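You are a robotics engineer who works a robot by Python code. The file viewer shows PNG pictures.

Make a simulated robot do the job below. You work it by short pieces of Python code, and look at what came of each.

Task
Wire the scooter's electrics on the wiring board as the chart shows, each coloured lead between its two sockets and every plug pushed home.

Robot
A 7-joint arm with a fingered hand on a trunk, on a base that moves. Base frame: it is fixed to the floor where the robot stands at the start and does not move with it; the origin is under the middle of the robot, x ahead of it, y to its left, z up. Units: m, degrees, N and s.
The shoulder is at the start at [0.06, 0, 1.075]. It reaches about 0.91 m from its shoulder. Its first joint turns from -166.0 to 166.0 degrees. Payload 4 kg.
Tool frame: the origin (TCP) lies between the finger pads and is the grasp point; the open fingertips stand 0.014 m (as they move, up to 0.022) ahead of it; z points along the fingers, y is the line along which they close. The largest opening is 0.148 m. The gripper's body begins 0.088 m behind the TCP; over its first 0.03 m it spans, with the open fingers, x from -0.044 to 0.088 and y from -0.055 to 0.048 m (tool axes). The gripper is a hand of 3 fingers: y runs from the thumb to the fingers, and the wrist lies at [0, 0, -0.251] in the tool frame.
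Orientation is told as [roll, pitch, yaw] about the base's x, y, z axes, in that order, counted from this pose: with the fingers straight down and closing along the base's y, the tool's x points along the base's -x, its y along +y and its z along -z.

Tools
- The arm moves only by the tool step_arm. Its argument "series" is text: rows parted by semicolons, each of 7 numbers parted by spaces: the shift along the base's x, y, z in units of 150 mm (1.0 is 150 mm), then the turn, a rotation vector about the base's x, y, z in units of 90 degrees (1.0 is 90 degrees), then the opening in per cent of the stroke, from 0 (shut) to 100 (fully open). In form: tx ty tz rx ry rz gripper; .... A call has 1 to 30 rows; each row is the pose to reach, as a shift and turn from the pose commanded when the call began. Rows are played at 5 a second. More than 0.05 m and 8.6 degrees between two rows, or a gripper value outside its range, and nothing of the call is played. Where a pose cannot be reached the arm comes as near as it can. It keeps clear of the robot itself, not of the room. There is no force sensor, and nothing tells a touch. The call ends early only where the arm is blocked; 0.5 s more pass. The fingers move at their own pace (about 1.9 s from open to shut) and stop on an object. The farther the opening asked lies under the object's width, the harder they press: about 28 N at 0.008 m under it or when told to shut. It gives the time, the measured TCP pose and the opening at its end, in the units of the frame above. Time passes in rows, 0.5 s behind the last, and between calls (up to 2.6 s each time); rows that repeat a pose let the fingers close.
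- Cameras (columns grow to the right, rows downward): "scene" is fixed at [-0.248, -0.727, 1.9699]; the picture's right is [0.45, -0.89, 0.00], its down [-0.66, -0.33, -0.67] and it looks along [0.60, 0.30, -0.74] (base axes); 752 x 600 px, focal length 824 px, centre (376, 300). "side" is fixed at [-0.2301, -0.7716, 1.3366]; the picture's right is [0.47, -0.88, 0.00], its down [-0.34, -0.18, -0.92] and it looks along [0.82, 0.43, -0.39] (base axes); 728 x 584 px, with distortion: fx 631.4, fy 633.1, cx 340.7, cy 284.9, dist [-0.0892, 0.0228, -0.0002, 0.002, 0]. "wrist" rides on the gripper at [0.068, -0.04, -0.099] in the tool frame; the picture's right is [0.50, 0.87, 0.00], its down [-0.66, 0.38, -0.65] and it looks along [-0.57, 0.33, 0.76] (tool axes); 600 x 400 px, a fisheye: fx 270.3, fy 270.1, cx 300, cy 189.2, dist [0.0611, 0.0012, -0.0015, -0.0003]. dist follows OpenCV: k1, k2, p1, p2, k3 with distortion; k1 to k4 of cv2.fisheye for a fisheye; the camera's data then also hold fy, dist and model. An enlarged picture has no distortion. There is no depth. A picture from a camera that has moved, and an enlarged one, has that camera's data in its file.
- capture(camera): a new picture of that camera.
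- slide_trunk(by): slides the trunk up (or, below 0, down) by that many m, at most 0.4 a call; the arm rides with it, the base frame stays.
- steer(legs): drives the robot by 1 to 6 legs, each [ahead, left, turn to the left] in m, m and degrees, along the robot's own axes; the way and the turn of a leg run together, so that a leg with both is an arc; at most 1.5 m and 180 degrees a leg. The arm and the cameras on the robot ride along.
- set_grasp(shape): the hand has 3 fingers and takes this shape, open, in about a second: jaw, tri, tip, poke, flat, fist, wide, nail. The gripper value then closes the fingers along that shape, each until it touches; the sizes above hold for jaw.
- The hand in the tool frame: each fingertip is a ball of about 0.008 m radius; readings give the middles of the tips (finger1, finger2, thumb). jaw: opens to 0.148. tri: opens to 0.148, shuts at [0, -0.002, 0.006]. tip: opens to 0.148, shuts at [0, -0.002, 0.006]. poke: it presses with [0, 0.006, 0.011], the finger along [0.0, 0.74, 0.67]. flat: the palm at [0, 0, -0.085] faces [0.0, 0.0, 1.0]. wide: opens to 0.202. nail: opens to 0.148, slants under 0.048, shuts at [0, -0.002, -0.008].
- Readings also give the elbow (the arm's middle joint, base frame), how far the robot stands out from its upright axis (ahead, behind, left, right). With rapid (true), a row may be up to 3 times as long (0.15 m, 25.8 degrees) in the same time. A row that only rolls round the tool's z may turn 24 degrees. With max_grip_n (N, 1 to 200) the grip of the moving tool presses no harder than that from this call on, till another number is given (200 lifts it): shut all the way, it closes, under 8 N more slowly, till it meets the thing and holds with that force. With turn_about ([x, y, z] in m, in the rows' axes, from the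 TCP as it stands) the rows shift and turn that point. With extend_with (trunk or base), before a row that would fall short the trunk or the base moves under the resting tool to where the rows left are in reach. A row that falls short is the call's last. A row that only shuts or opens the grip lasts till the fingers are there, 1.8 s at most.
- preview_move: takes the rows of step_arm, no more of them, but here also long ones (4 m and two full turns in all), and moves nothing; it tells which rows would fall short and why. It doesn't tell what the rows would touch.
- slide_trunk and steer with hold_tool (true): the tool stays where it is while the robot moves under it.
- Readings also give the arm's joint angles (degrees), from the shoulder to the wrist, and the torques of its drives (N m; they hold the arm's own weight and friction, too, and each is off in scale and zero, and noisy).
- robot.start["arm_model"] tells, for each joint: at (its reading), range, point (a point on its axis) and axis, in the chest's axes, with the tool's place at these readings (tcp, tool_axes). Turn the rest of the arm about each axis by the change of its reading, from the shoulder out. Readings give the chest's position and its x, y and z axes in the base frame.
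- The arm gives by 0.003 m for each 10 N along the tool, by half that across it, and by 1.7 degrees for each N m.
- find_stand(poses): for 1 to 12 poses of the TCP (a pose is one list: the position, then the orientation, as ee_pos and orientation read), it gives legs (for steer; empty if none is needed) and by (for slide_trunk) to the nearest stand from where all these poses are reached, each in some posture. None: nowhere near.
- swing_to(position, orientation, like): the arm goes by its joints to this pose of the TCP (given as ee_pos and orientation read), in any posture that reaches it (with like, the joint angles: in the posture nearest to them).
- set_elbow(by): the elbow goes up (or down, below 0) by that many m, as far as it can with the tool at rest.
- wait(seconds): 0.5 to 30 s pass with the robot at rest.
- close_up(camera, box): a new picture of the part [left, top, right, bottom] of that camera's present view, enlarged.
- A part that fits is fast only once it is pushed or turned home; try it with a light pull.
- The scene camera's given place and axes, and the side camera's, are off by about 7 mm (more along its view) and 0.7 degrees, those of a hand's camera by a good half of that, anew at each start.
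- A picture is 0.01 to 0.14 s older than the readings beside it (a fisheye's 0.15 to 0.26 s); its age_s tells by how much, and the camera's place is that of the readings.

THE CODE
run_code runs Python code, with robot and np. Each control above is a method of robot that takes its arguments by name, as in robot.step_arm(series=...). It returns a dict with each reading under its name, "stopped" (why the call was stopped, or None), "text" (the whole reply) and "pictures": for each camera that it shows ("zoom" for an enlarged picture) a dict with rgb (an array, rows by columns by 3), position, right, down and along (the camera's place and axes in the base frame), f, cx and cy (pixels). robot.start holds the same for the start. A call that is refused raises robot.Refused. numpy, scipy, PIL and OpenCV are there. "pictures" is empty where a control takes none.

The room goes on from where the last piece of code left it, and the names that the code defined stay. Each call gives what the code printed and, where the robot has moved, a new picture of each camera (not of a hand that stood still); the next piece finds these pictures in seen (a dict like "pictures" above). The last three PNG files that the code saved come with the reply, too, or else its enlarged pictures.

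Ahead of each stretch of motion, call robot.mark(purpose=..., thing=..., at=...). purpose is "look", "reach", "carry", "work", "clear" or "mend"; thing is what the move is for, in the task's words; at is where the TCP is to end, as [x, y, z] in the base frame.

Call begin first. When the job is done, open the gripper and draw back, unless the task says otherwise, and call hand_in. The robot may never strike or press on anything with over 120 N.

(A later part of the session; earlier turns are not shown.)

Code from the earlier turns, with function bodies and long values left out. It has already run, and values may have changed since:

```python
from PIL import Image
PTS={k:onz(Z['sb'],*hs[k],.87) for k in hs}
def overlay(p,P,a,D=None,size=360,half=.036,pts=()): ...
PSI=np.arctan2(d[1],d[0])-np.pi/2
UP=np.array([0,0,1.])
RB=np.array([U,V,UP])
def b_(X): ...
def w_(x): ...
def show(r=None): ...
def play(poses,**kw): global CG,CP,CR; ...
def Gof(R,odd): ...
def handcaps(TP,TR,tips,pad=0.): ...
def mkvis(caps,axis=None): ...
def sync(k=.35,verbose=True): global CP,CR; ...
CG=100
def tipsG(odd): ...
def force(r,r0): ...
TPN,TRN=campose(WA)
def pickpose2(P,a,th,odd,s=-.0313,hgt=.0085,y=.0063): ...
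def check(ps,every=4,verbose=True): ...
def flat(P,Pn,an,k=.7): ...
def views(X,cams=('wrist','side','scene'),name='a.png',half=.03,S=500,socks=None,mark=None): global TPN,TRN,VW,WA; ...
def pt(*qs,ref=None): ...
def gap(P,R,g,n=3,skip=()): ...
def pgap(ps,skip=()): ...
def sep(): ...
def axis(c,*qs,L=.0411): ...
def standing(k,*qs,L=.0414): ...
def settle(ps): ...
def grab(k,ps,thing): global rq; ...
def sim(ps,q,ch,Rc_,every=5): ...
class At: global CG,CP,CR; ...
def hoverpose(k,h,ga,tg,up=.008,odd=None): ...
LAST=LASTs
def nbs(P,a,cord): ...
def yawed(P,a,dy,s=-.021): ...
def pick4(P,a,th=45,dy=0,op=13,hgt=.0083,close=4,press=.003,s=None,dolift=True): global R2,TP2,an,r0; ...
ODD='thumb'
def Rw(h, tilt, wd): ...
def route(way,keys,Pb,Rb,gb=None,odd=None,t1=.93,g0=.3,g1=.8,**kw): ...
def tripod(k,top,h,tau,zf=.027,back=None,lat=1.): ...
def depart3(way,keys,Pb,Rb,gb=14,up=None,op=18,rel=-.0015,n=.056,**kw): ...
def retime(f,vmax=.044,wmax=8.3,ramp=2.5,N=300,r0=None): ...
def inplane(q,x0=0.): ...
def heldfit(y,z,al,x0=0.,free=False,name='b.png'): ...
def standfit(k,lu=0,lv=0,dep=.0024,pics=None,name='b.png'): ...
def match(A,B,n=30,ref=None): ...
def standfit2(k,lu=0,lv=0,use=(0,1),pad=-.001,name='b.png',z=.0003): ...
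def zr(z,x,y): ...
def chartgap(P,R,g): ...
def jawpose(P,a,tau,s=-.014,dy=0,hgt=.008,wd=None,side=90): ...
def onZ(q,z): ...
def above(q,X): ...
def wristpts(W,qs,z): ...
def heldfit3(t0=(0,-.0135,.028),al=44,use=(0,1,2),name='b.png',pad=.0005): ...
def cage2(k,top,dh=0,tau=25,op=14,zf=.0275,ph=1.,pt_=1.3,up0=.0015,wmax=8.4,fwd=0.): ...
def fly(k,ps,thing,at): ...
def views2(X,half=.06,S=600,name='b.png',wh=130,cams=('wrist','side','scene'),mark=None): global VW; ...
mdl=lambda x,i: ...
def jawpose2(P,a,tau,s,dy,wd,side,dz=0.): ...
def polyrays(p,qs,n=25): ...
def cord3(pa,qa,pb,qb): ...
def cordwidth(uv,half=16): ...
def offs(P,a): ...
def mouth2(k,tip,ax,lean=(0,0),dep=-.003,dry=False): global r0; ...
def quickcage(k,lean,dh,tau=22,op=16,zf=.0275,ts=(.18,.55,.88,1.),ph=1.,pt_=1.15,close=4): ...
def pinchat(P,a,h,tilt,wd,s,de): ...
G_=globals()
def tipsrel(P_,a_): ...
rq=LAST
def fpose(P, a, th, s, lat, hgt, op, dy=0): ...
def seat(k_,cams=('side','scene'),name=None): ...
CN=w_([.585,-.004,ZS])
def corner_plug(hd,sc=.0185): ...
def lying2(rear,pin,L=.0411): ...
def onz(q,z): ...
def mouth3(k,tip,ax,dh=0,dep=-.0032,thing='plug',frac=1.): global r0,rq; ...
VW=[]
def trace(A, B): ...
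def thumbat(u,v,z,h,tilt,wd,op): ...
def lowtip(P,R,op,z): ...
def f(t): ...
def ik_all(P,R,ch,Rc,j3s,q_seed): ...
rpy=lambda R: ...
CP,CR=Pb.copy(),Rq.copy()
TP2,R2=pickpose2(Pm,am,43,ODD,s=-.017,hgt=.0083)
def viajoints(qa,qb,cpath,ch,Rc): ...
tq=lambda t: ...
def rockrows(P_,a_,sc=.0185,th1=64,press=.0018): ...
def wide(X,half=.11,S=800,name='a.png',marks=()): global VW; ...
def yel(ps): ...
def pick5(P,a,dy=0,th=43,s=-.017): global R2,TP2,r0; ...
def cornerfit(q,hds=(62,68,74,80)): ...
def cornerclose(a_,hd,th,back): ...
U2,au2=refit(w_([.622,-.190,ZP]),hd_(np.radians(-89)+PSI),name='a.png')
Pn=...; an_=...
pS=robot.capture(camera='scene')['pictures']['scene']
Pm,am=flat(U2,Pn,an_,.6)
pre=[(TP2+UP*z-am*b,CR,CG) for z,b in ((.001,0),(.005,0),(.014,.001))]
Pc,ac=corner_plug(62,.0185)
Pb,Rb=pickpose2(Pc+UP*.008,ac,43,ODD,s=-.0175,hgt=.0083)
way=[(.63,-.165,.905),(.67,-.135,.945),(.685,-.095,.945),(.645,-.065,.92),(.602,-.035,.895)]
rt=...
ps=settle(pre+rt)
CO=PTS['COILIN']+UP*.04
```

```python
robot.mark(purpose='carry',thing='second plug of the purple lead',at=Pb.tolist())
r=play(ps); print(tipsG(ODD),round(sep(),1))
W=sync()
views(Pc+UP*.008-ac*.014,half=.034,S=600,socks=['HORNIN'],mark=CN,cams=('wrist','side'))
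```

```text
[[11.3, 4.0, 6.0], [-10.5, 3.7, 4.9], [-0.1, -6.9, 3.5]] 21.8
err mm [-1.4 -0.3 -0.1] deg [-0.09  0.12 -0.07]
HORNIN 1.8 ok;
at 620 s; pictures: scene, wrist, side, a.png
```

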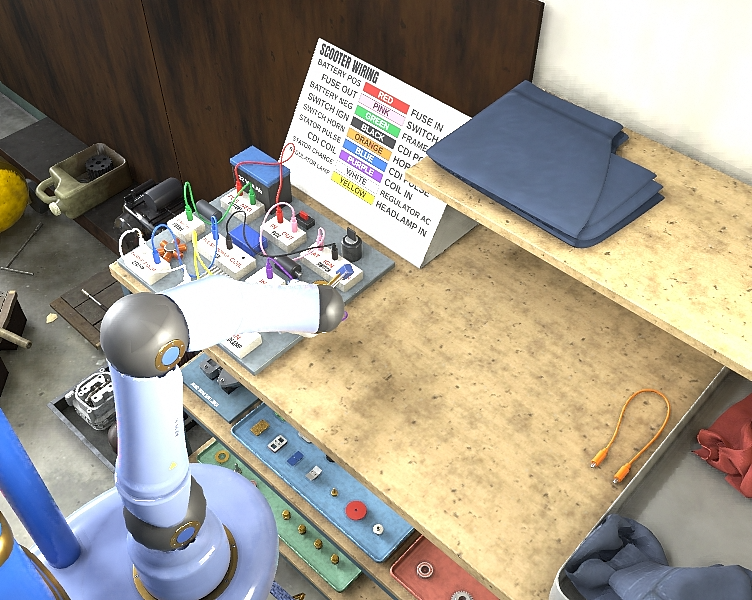

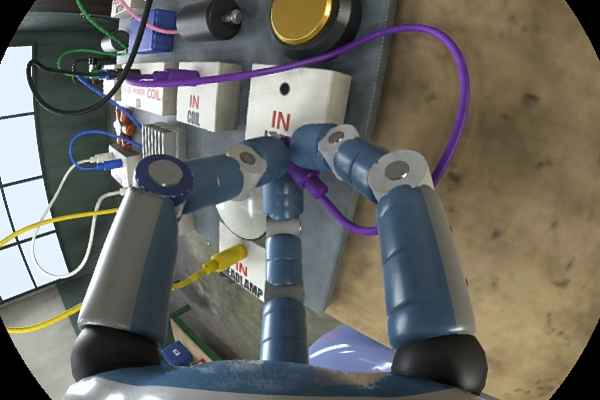

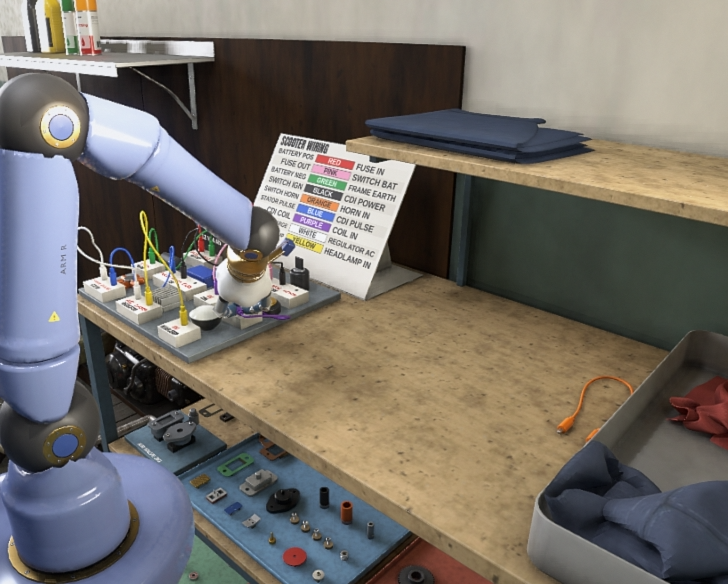

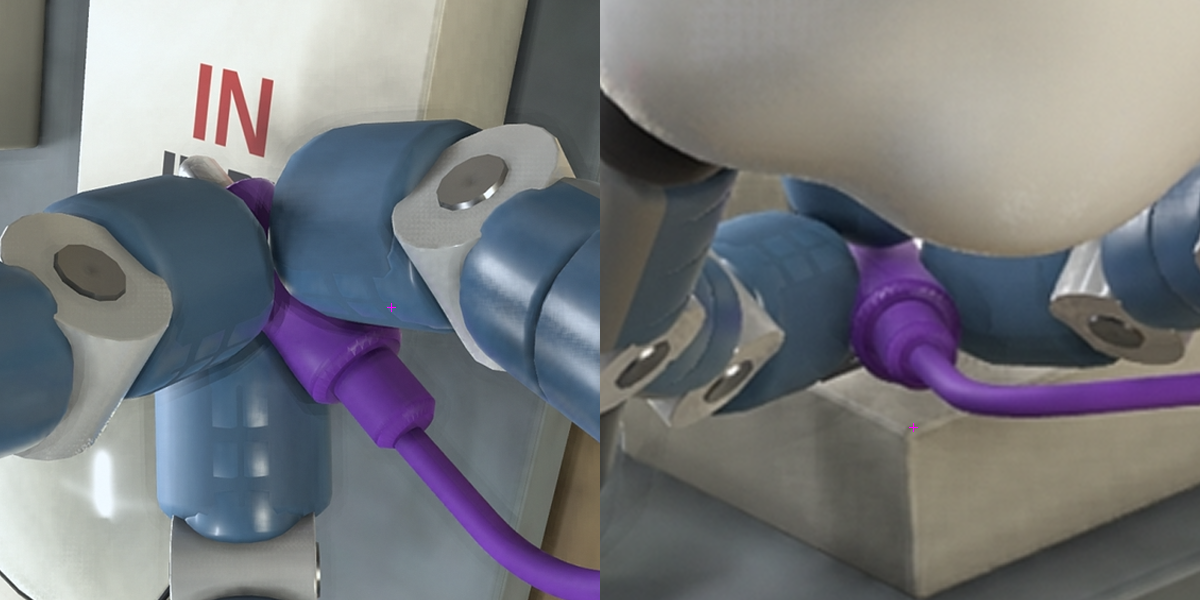

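```python
P_,a_=lying2([(408,427),(915,355)],(197,170))
ps,Pc,ac=rockrows(P_,a_,th1=63,press=.0015)
check(ps,verbose=False); print([gap(*p,n=2) for p in ps[-2:]])
Image.fromarray(np.hstack([overlay(VW[i][0],P_,a_,size=500,half=.03) for i in (0,1)])).save('b.png')
```

```text
point [ -7.6 -12.4  15.3] miss [0.8 0.8]
front [ 9.3 17.7 12. ] hd 60.7 pitch -5.4 disc 21.7
shift [-0.3 -1.6 -7.1] thumb s -12.4 opens ahead by 8.7 ends ahead of corner 3.3
rows 9 ik err 0.0 shelf gap 0.199 joint margin 7 lowest [41, 37, 36, 29, 28, 26, 24, 22, 21]
[[('board', 5), ('bHORN', 5)], [('board', 5), ('bHORN', 5)]]
at 620 s; pictures: b.png
```

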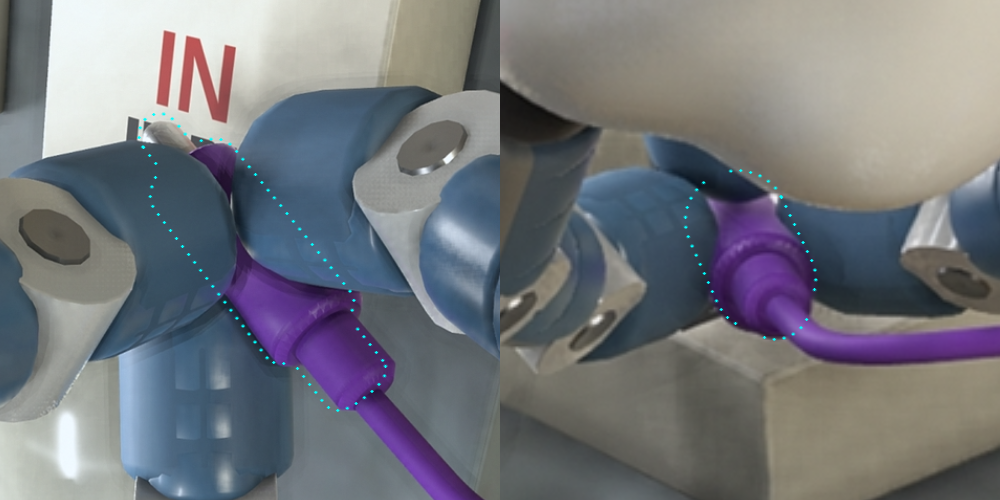

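```python
ps,Pc,ac=rockrows(P_,a_,th1=63,press=.0017)
robot.mark(purpose='work',thing='second plug of the purple lead: seat it deeper in the grip on the block corner',at=ps[-1][0].tolist())
r0=LAST; r=play(ps); print('F',force(r,r0),tipsG(ODD),np.round(b_(np.array(r['ee_pos'])-CP)*1000,1))
views(Pc-ac*.016,half=.034,S=600,mark=CN,cams=('wrist','side'))
```

```text
shift [-0.3 -1.6 -7.1] thumb s -12.4 opens ahead by 8.7 ends ahead of corner 3.3
F [ 3.4  0.4 -0.6] [[13.2, 9.0, 5.8], [-14.9, 9.2, 5.3], [0.1, -19.3, 5.9]] [ 0.1 -0.5  0.9]
at 623 s; pictures: scene, wrist, side, a.png
```

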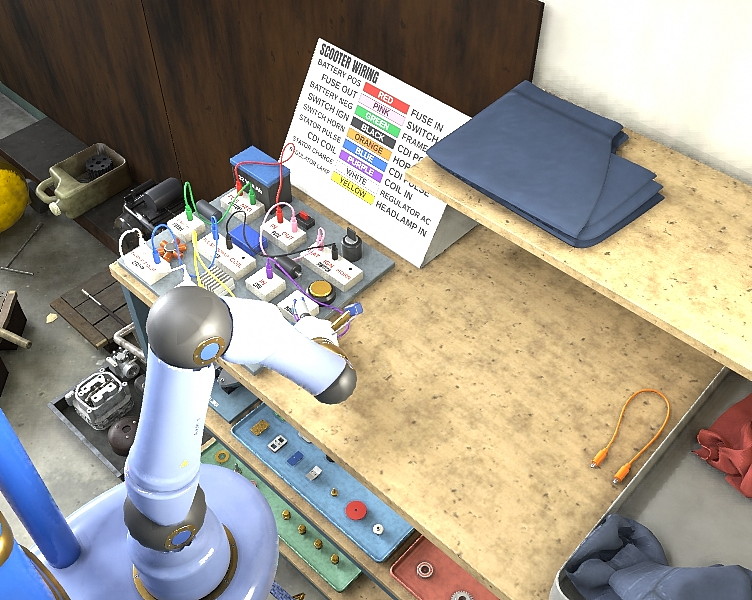

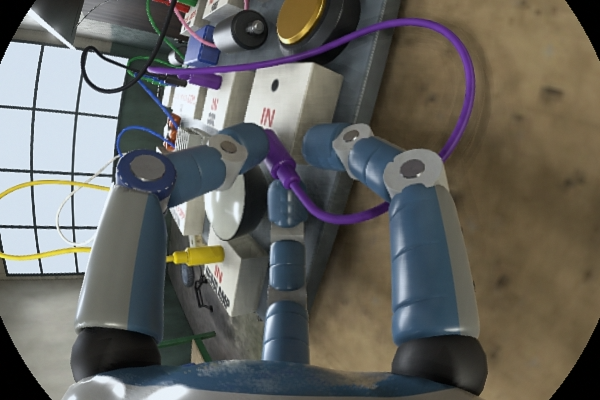

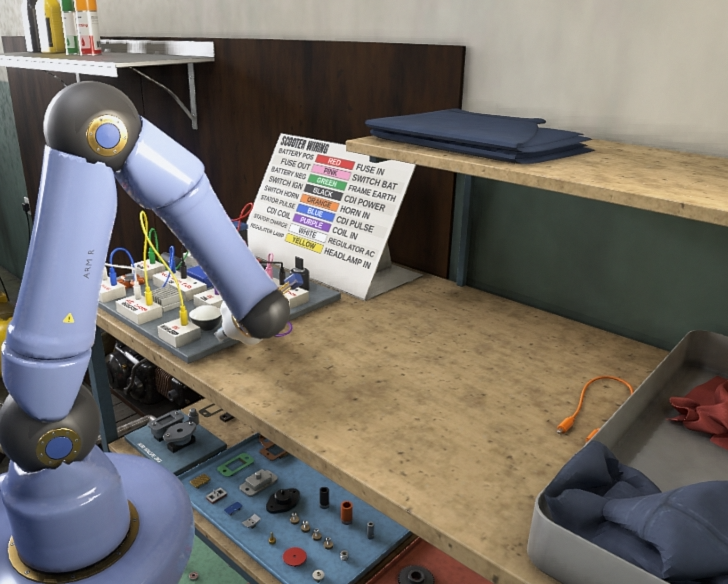

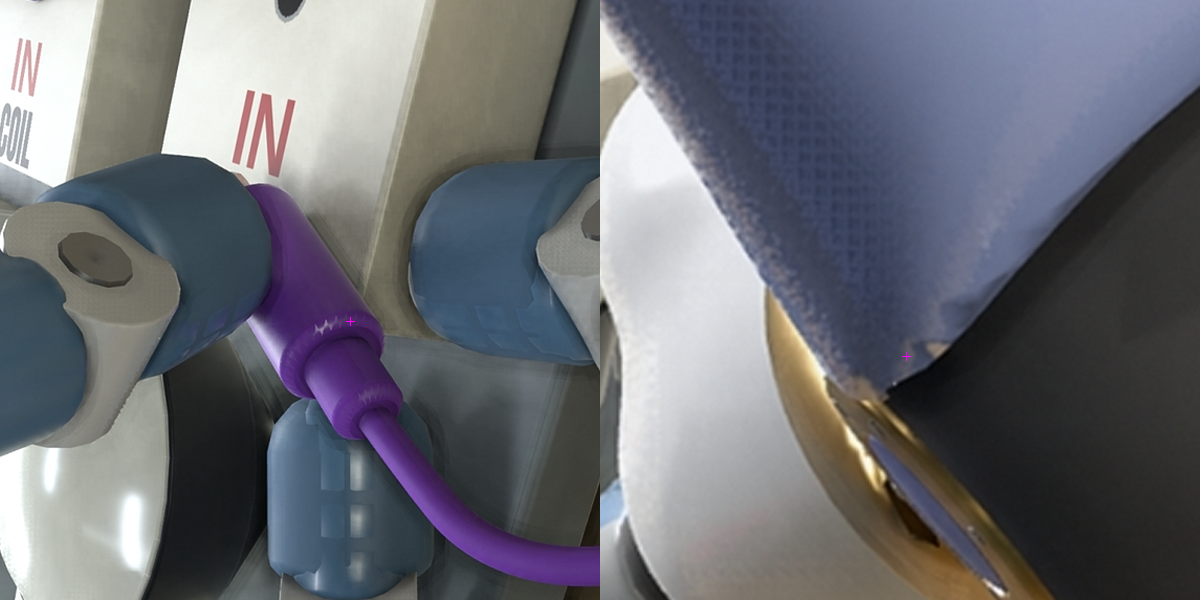

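```python
P_,a_=cornerfit((368,415))
```

```text
62 [ 7.3 16.4  0. ] 66.1 0.07 45
68 [ 7.3 16.3  0. ] 66.0 0.07 45
74 [ 6.1 17.2  0. ] 64.9 0.08 23
80 [-2.  10.3  0. ] 77.6 0.1 25
tips along/off [(27.0, 17.6), (24.9, 18.7), (12.8, 13.7)]
axis at tips [-0.6 -3.9  5.7] -19.9
[[8.5, -13.7, -5.5], [-16.3, -0.4, -5.6], [3.3, 4.1, 19.6]]
at 623 s; pictures: b.png
```

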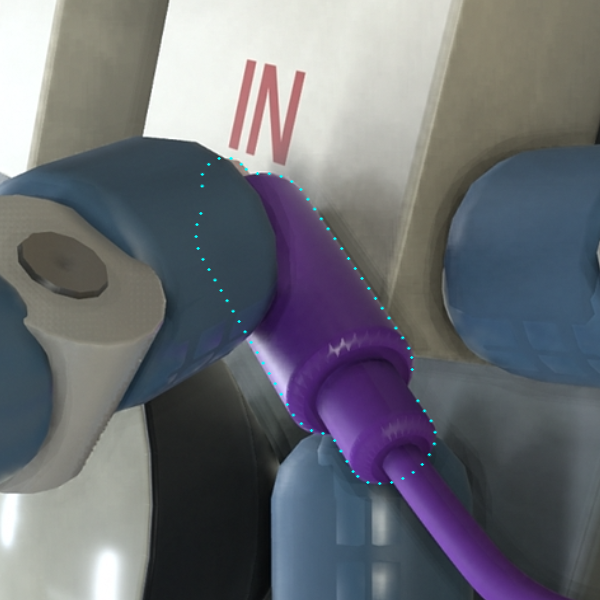

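```python
r=play([(CP+UP*.0012,CR,4),(CP+UP*.002,CR,4)],max_grip_n=4)
print(tipsG(ODD),round(sep(),1),np.round(b_(np.array(r['ee_pos'])-CP)*1000,1))
views(Pc-ac*.016,half=.034,S=500,mark=CN,cams=('wrist',),name='b.png')
wide(PTS['CCOIL']+UP*.04,half=.11,S=800,name='a.png',marks=[PTS['CCOIL']])
```

```text
[[10.0, 6.2, 4.0], [-10.1, 5.9, 4.7], [-0.7, -15.6, 6.7]] 20.1 [0.5 1.3 0.1]
at 624 s; pictures: scene, wrist, side, b.png, a.png
```

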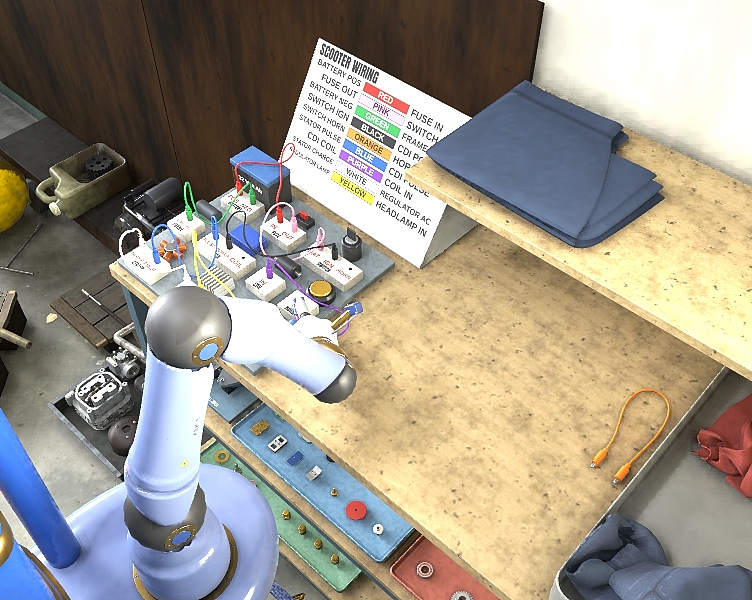

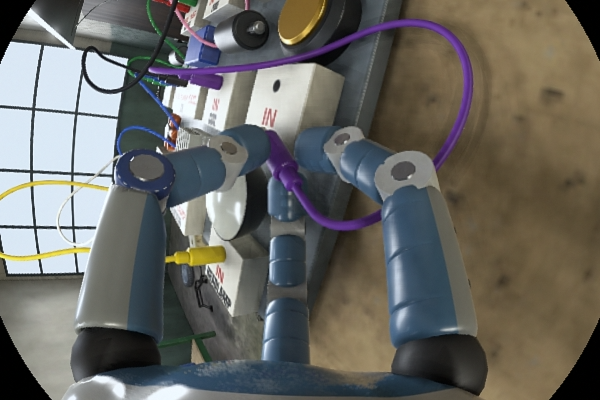

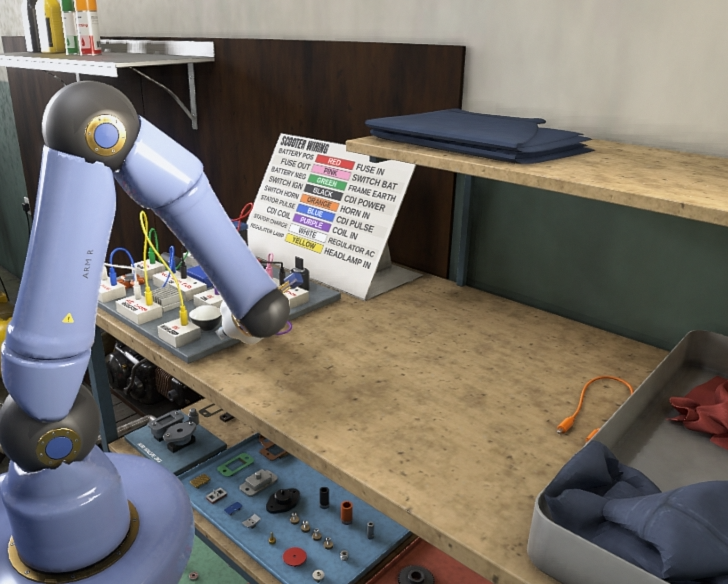

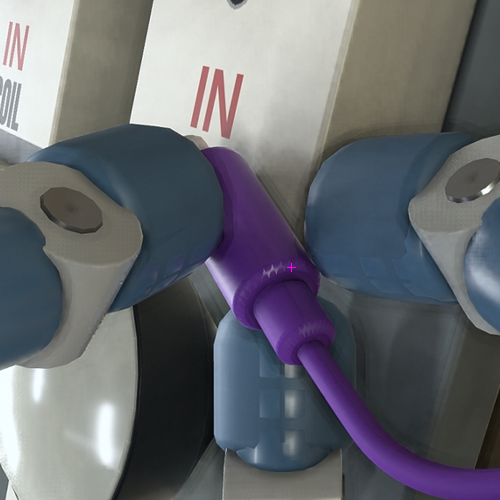

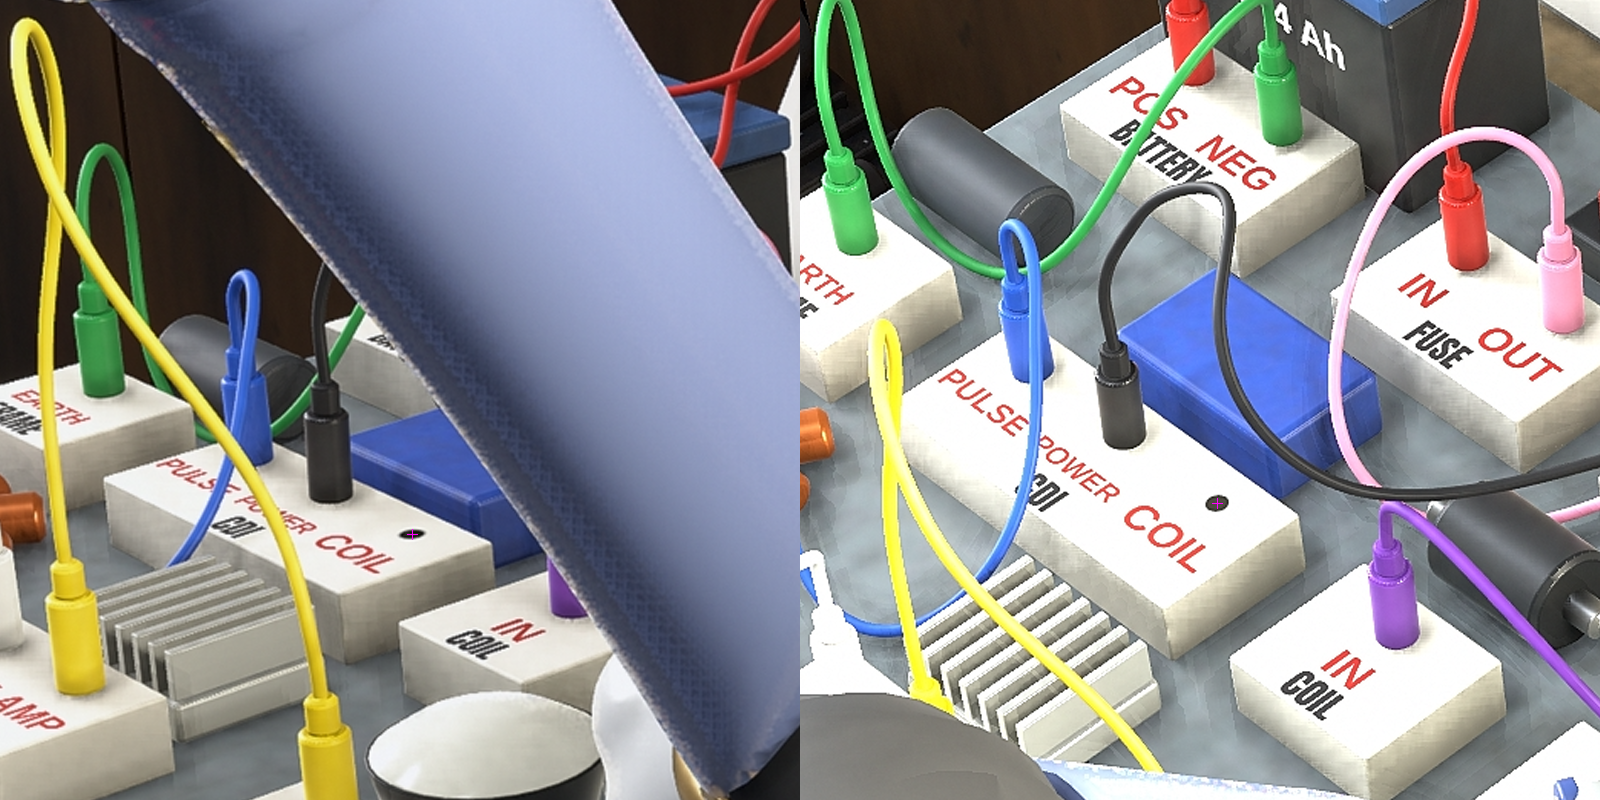

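```python
views(w_([.65,.17,.92]),half=.09,S=800,cams=('wrist','scene'),mark=PTS['CCOIL'])
for k_,v_ in list(G_.items()):
    if isinstance(v_,np.ndarray) and v_.ndim==2 and v_.shape[1]==3 and 4<=len(v_)<=14 and abs(v_[:,2].mean()-.92)<.06: print(k_,np.round(v_@RB.T,3).tolist())
```

```text
arch [[0.514, 0.197, 0.898], [0.516, 0.196, 0.91], [0.516, 0.195, 0.915], [0.518, 0.193, 0.919], [0.519, 0.19, 0.923], [0.521, 0.186, 0.925], [0.524, 0.182, 0.927], [0.526, 0.177, 0.927], [0.528, 0.173, 0.926], [0.535, 0.161, 0.922], [0.542, 0.148, 0.915], [0.549, 0.134, 0.907]]
Cc [[0.761, 0.204, 0.889], [0.72, 0.178, 0.934], [0.735, 0.192, 0.927], [0.718, 0.206, 0.912], [0.705, 0.196, 0.91], [0.692, 0.184, 0.91], [0.682, 0.177, 0.907], [0.677, 0.188, 0.864]]
BL [[0.621, 0.266, 0.908], [0.622, 0.255, 0.923], [0.623, 0.24, 0.929], [0.601, 0.193, 0.936], [0.601, 0.196, 0.916], [0.588, 0.189, 0.898], [0.578, 0.191, 0.881], [0.568, 0.202, 0.867], [0.564, 0.216, 0.861], [0.565, 0.243, 0.861], [0.551, 0.235, 0.887]]
at 624 s; pictures: a.png
```

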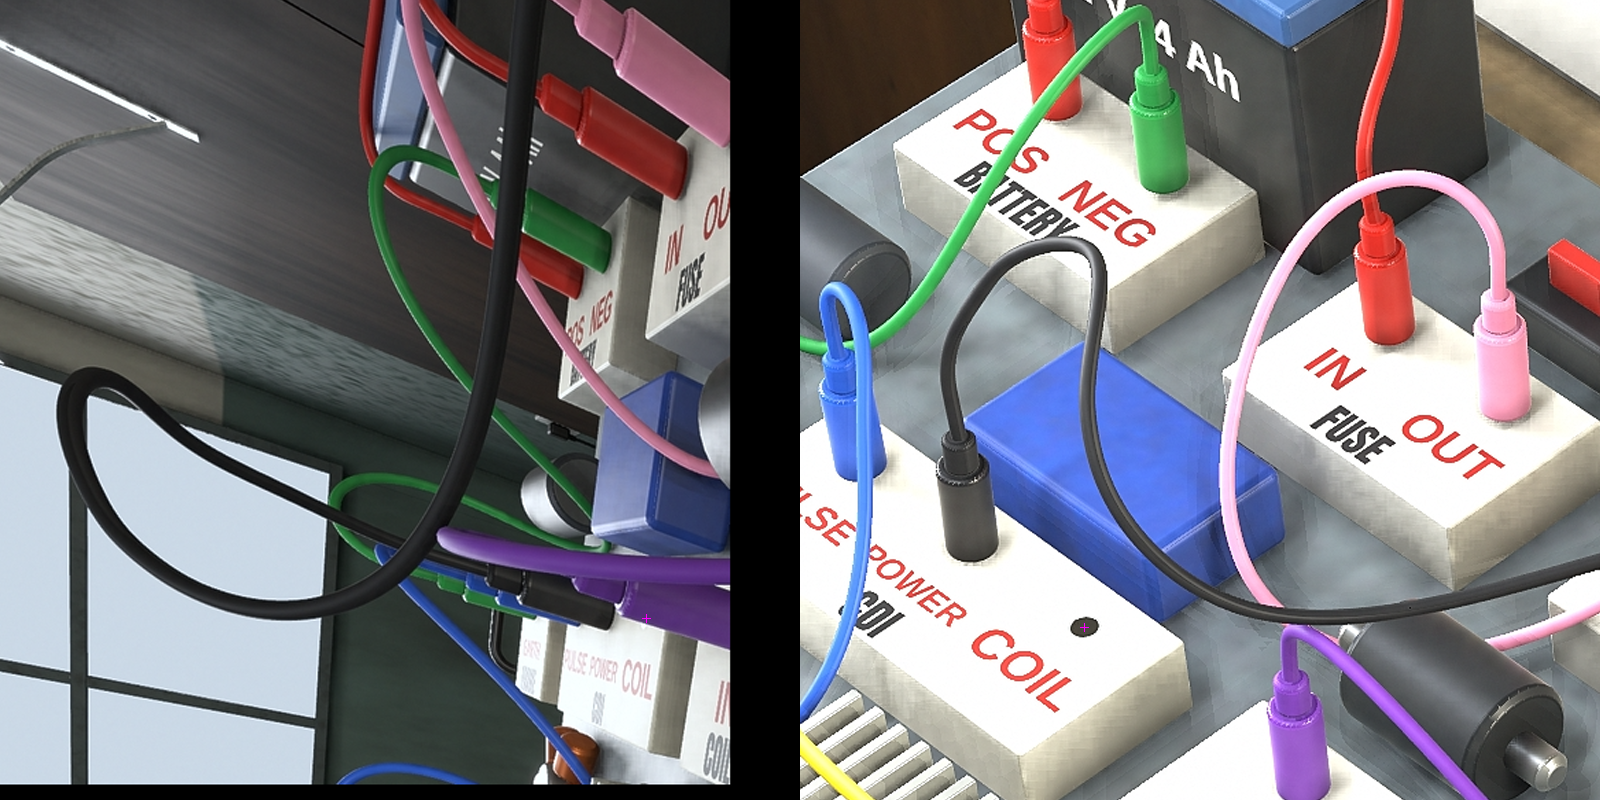

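```python
A=[(955,420),(950,360),(975,290),(1020,255),(1070,243),(1098,275),(1095,340),(1088,410),(1100,480),(1140,550),(1200,595),(1280,613),(1400,608),(1500,588),(1590,565)]
B=[(485,575),(400,545),(300,495),(200,445),(140,400),(100,375),(70,400),(72,460),(110,530),(180,585),(280,608),(370,585),(440,520),(480,410),(505,270),(520,120),(528,5)]
BK=trace(A,B)
```

```text
[0.621 0.225 0.899] 0.0 0.01
[0.623 0.226 0.916] 0.0 0.06
[0.628 0.218 0.939] 0.0 0.14
[0.631 0.203 0.956] 0.0 0.21
[0.63  0.182 0.972] 0.0 0.31
[0.628 0.171 0.971] 0.0 0.31
[0.615 0.157 0.969] 0.0 0.36
[0.604 0.148 0.962] 0.0 0.42
[0.621 0.172 0.914] 0.0 0.63
[0.603 0.134 0.931] 0.8 0.56
[0.603 0.114 0.931] 1.2 0.56
[0.617 0.106 0.92 ] 0.0 0.63
[0.639 0.093 0.914] 0.0 0.73
[0.659 0.082 0.914] 0.1 0.82
[0.676 0.071 0.915] 0.0 0.93
at 624 s; pictures: none, as the robot has not moved
```

```python
k='CCOIL'; H=PTS[k]; tg=np.array([-.001,-.008,.0345])
for h in (130,140,150,160):
    Ph,Rh_=hoverpose(k,h,11,tg,up=.009); print(h,gap(Ph-UP*.019,Rh_,4,n=3),gap(Ph-UP*.019,Rh_,14,n=2),yel([(Ph,Rh_,4)]))
Ph,Rh_=hoverpose(k,150,11,tg,up=.009); print(b_(Ph))
pre=[(CP+UP*.003,CR,CG),(CP+UP*.011,CR,CG)]
way=[(.586,.008,.91),(.587,.055,.948),(.583,.11,.952),(.588,.16,.938),(.603,.184,.918)]
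with At(*pre[-1]):
    rt=route(way,[(.28,78,42,248),(.52,112,17,262),(.76,142,6,200)],Ph,Rh_,t1=.95,vmax=.03)
ps=settle(pre+rt); check(ps,every=3); pgap(ps); print(yel(ps))
print([np.round(b_(p[0]+Gof(p[1],ODD)@tg),3).tolist() for p in ps[::2]])
```

```text
130 [('plugCPOWER', 8), ('bCDI', 9), ('cdi', 13)] [('bCDI', 8), ('plugCPOWER', 8)] [76]
140 [('bCDI', 9), ('cdi', 12), ('plugCPOWER', 13)] [('bCDI', 8), ('cdi', 11)] [72]
150 [('bCDI', 9), ('cdi', 12), ('plugCPOWER', 18)] [('bCDI', 8), ('cdi', 11)] [68]
160 [('bCDI', 9), ('cdi', 13), ('plugCPOWER', 14)] [('bCDI', 8), ('cdi', 11)] [64]
[0.6227 0.1875 0.9019]
   2 [ 13   7   5 138  89  55  40] [ 0.582 -0.009  0.88 ] 0.237
   5 [  6   1   9 122  56  49  73] [0.587 0.025 0.929] 0.173
   8 [ -1   5  15 105  28  57  90] [0.587 0.061 0.95 ] 0.147
   11 [-9 13 20 92  9 67 92] [0.584 0.097 0.953] 0.167
   14 [-18  19  23  83  -6  72  86] [0.584 0.138 0.946] 0.23
   17 [-30  33  22  70 -23  79  84] [0.608 0.186 0.913] 0.286
   20 [-30  35  22  68 -24  78  83] [0.623 0.187 0.902] 0.278
rows 21 ik err 0.0001 shelf gap 0.145 joint margin 7 lowest [28, 36, 42, 57, 77, 91, 101, 107, 112, 114, 116, 116, 114, 113, 110, 104, 91, 76, 67, 65, 65]
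least gap ('bHORN', 2) at row 0 of 21 [2, 5, 8, 17, 31, 45, 55, 60, 64, 60, 56, 52, 50, 50, 51, 51, 44, 25, 22, 20, 20]
[124, 122, 120, 109, 95, 84, 75, 70, 66, 63, 61, 54, 47, 42, 34, 32, 41, 55, 65, 68, 68]
[[0.597, 0.02, 0.858], [0.597, 0.022, 0.871], [0.599, 0.041, 0.899], [0.595, 0.065, 0.918], [0.589, 0.084, 0.923], [0.583, 0.102, 0.923], [0.58, 0.124, 0.919], [0.58, 0.147, 0.912], [0.592, 0.178, 0.892], [0.617, 0.187, 0.869], [0.621, 0.187, 0.867]]
at 624 s; pictures: none, as the robot has not moved
```

```python
robot.mark(purpose='carry',thing='second plug of the purple lead to CDI COIL',at=Ph.tolist())
r=play(ps); print(tipsG(ODD),round(sep(),1))
W=sync()
views(H+UP*.024,half=.034,S=600,socks=[k],mark=H)
```

```text
[[10.0, 6.1, 4.2], [-10.1, 5.9, 4.7], [0.2, -15.1, 5.9]] 20.1
err mm [ 0.8  1.8 -0.4] deg [ 0.09  0.15 -0.09]
CCOIL 1.8 ok;
at 628 s; pictures: scene, wrist, side, a.png
```

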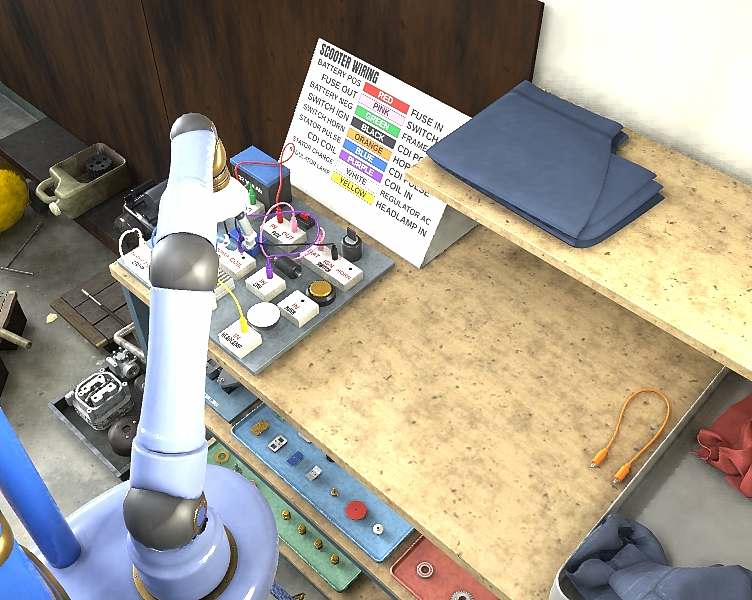

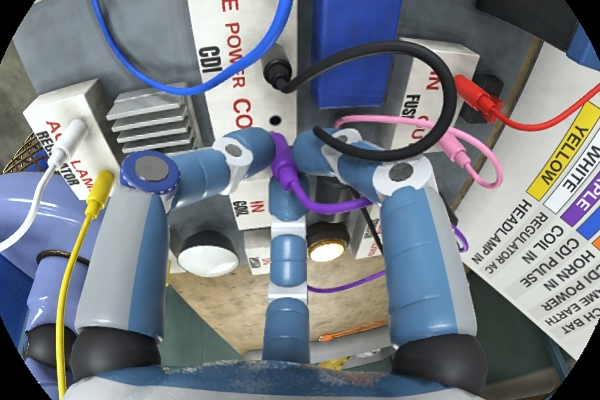

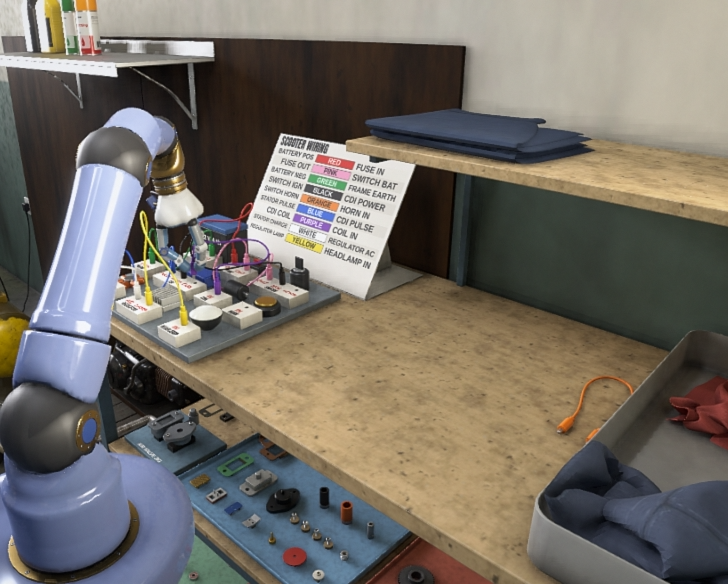

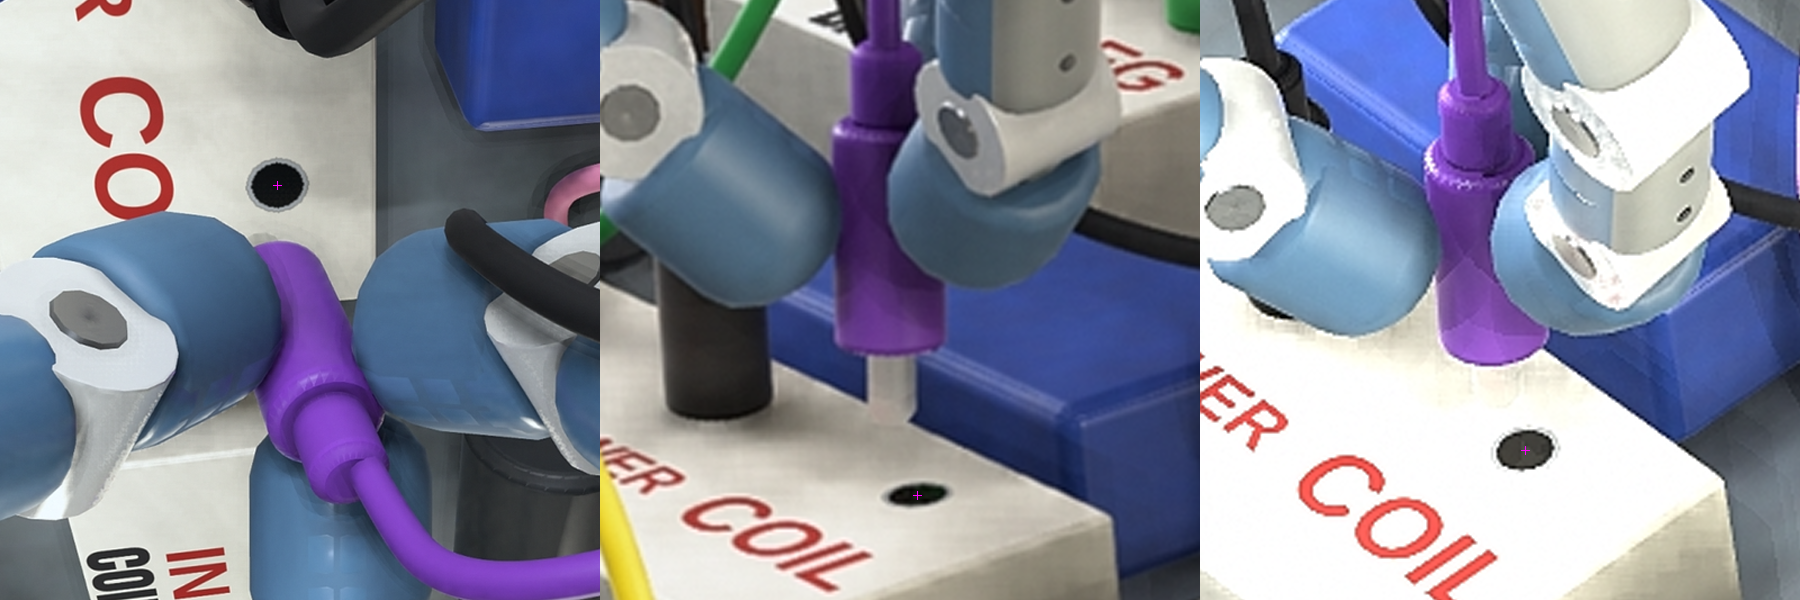

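```python
c=pt((265,253),(892,405),ref=H)
tip,ax,top=axis(c,(347,468),(884,52),(1473,96))
Pf=c-ax*.0064
vis=mkvis(handcaps(TPN,TRN,LAST['fingertips'],.0005))
Image.fromarray(np.hstack([overlay(VW[i][0],Pf,ax,size=500,half=.03) for i in (0,1,2)])).save('b.png')
```

```text
point [-3.  -1.3 12.4] miss [0.1 0.1]
lean [6.5 4. ] res 0.7 tip [-3.3 -1.5  9.8]
tip in hand [-3.9 -8.9 34. ] alpha 14.4 beta -6.7 len 43.7
at 628 s; pictures: b.png
```

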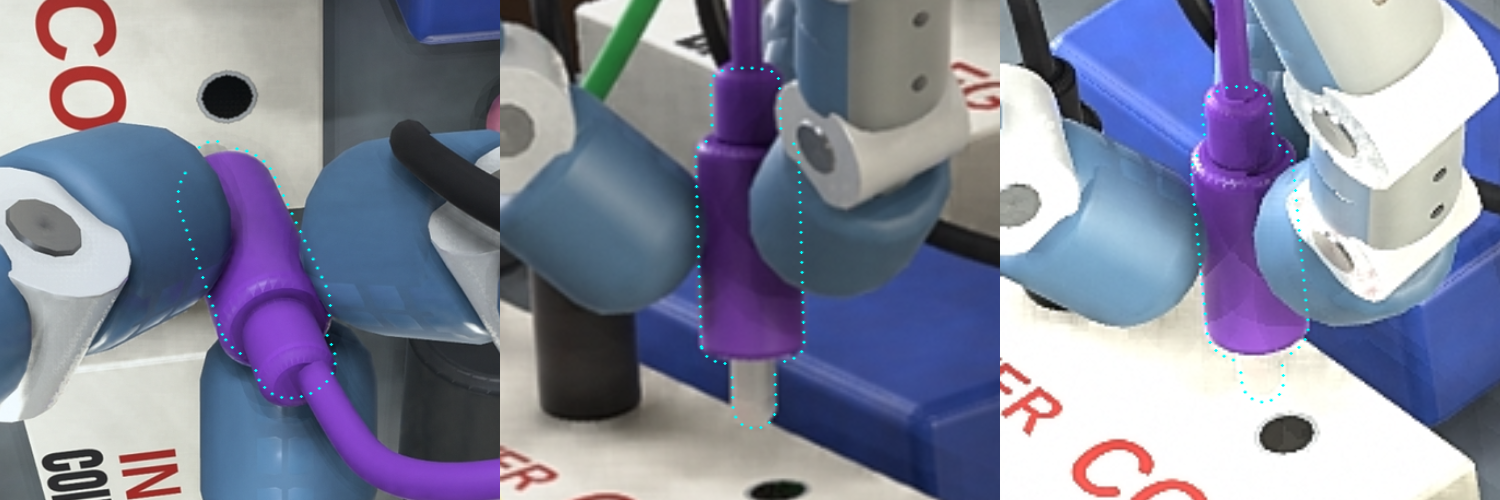

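```python
mouth3(k,tip,ax,0,thing='second plug of the purple lead into CDI COIL')
```

```text
rows 4 ik err 0.0 shelf gap 0.283 joint margin 44 lowest [61, 59, 57, 51]
F [-1.7 -0.4  4.5] tips [[10.0, 6.1, 4.2], [-10.1, 5.9, 4.7], [0.0, -13.4, 5.5]] lag [-0.2  0.   1. ]
at 629 s; pictures: scene, wrist, side, a.png
```

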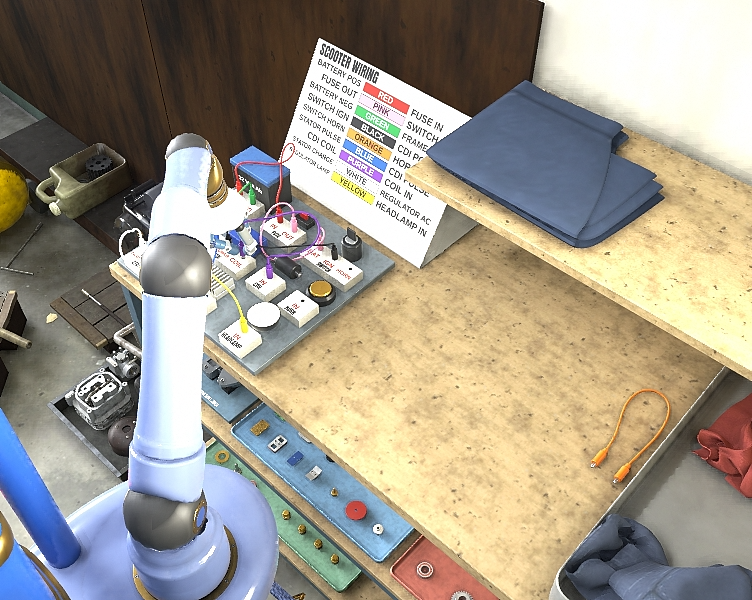

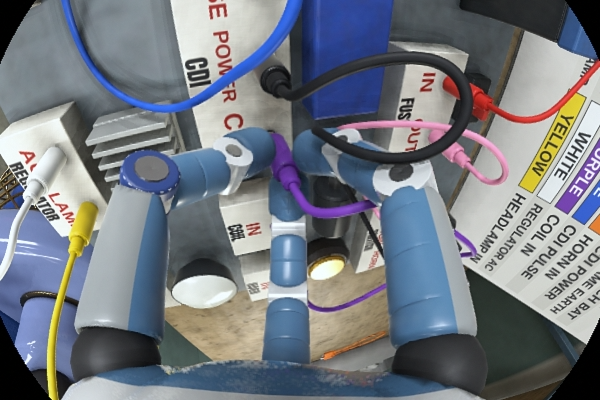

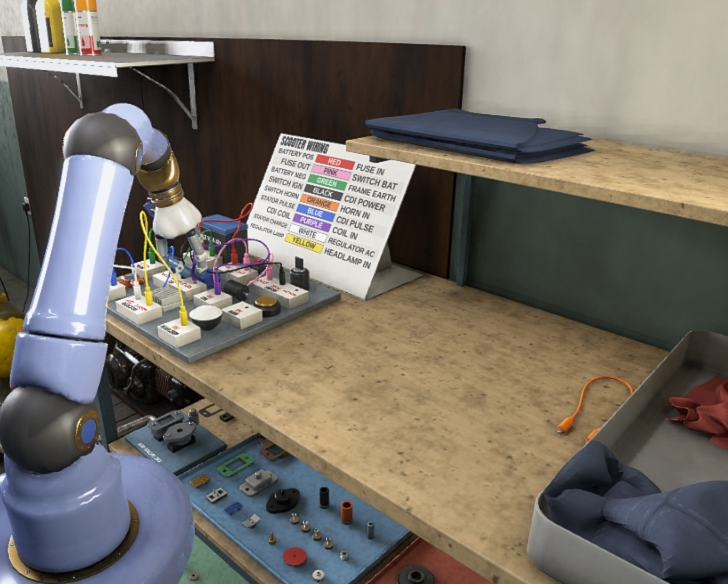

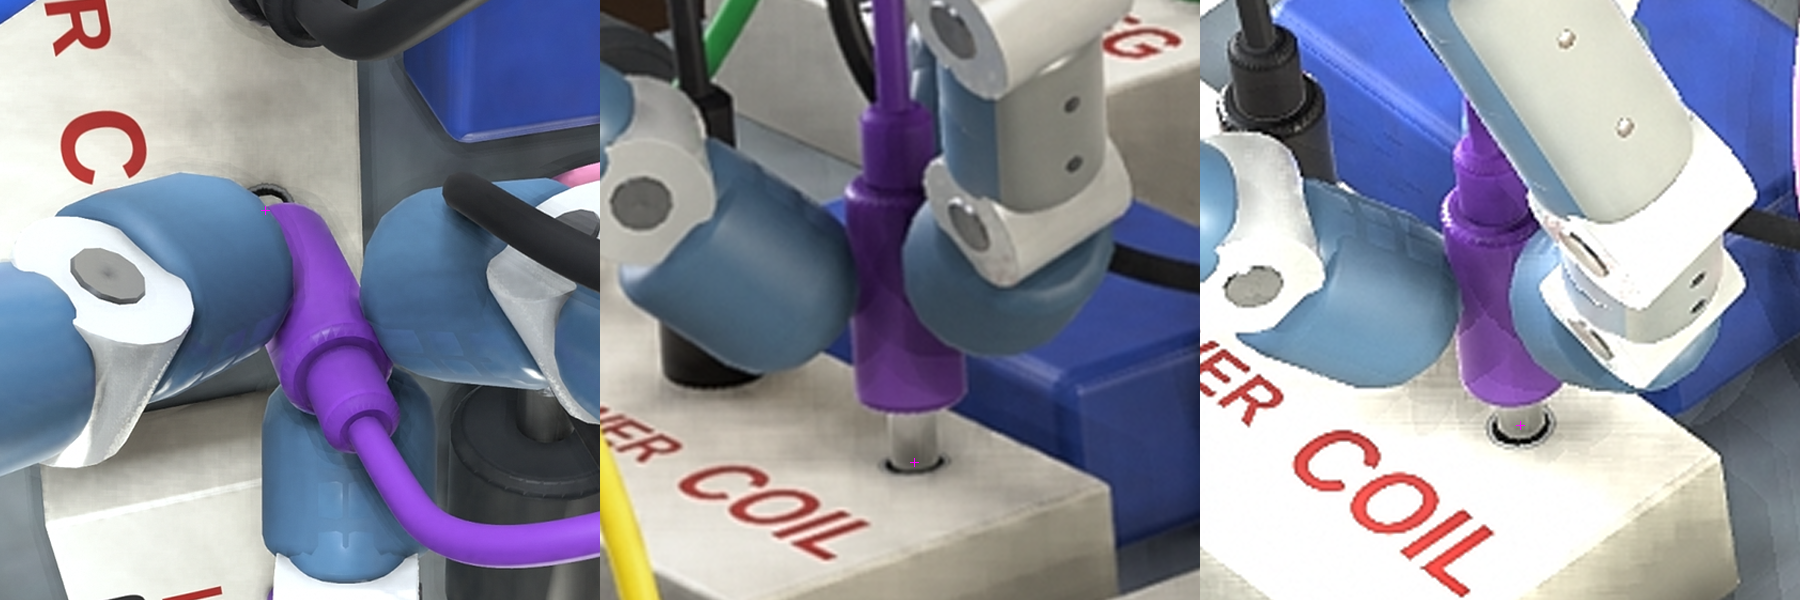

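```python
robot.mark(purpose='work',thing='push the purple plug home in CDI COIL',at=(CP-UP*.007).tolist())
r=play([(CP,CR,0)],max_grip_n=25); print(tipsG(ODD),force(r,rq))
views(H+UP*.02,half=.034,S=600,mark=H)
```

```text
[[8.5, 5.2, 3.6], [-7.3, 5.9, 3.9], [-0.2, -13.0, 5.2]] [-3.5  0.3  2.7]
at 630 s; pictures: scene, wrist, side, a.png
```

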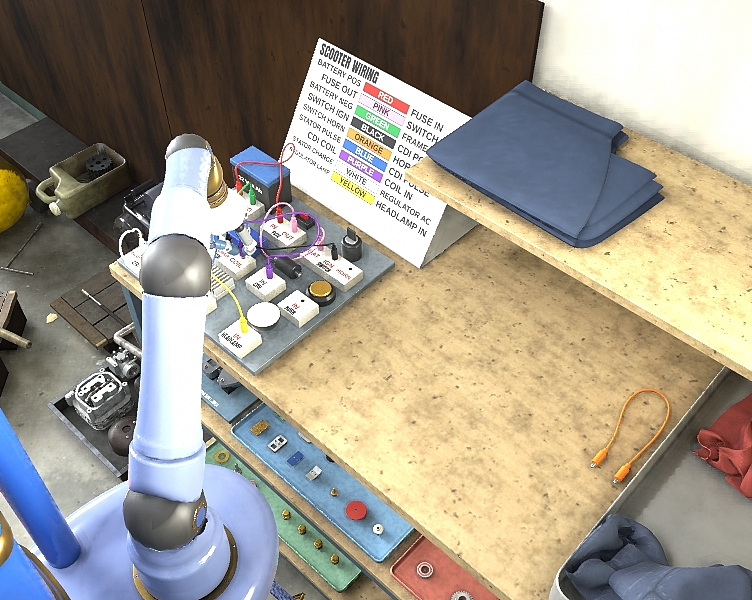

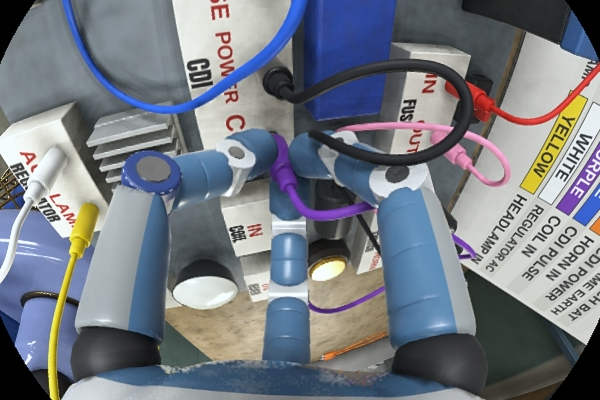

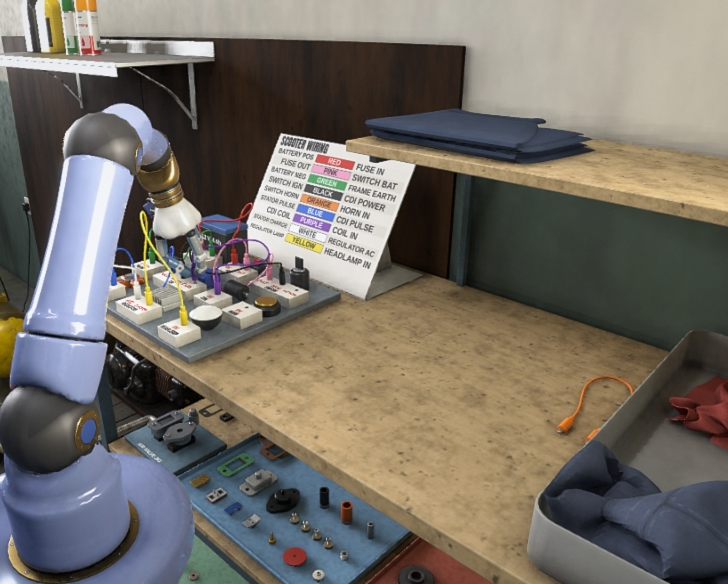

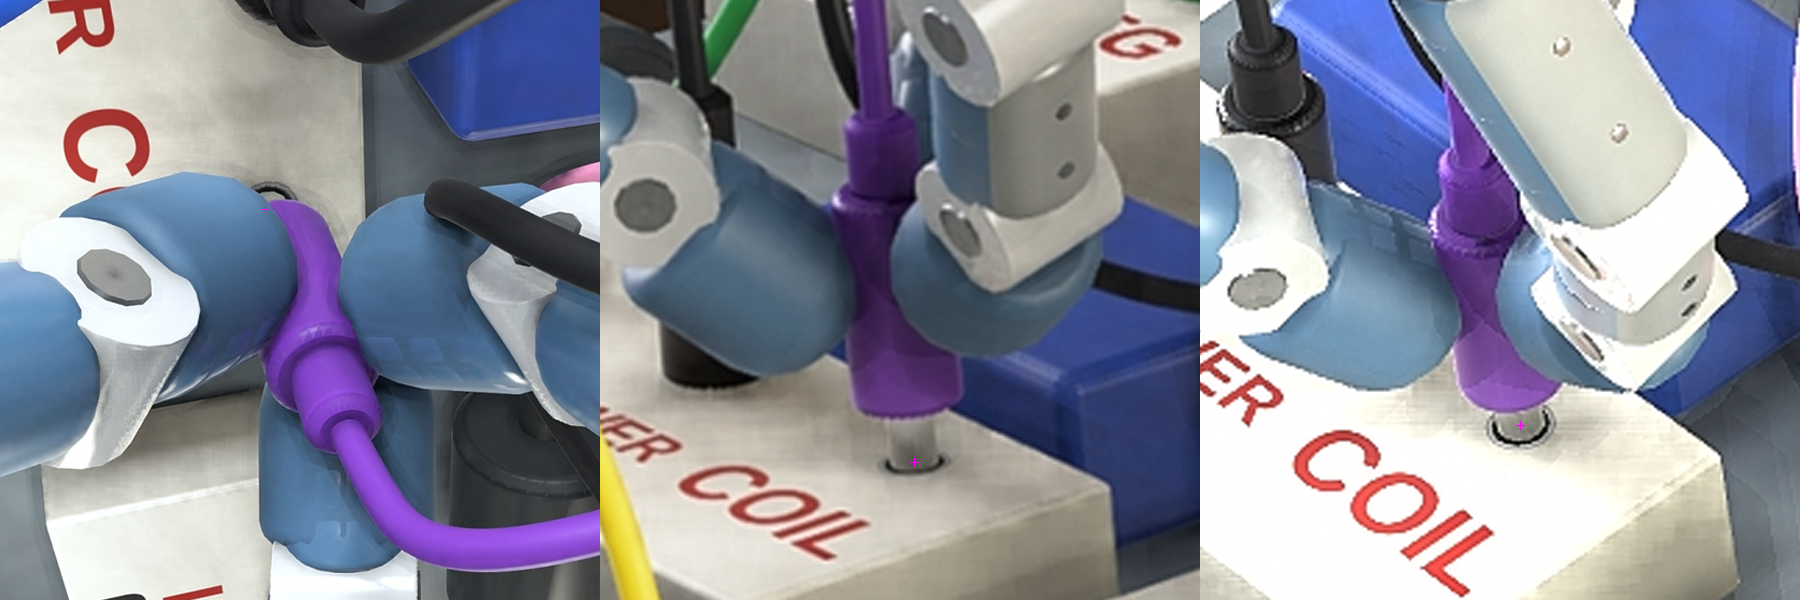

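```python
top=standing(k,(344,421),(879,120),(1472,166))
```

```text
top [-0.4  0.2 41.6] lean [-0.6  0.3] res 0.4
at 630 s; pictures: none, as the robot has not moved
```

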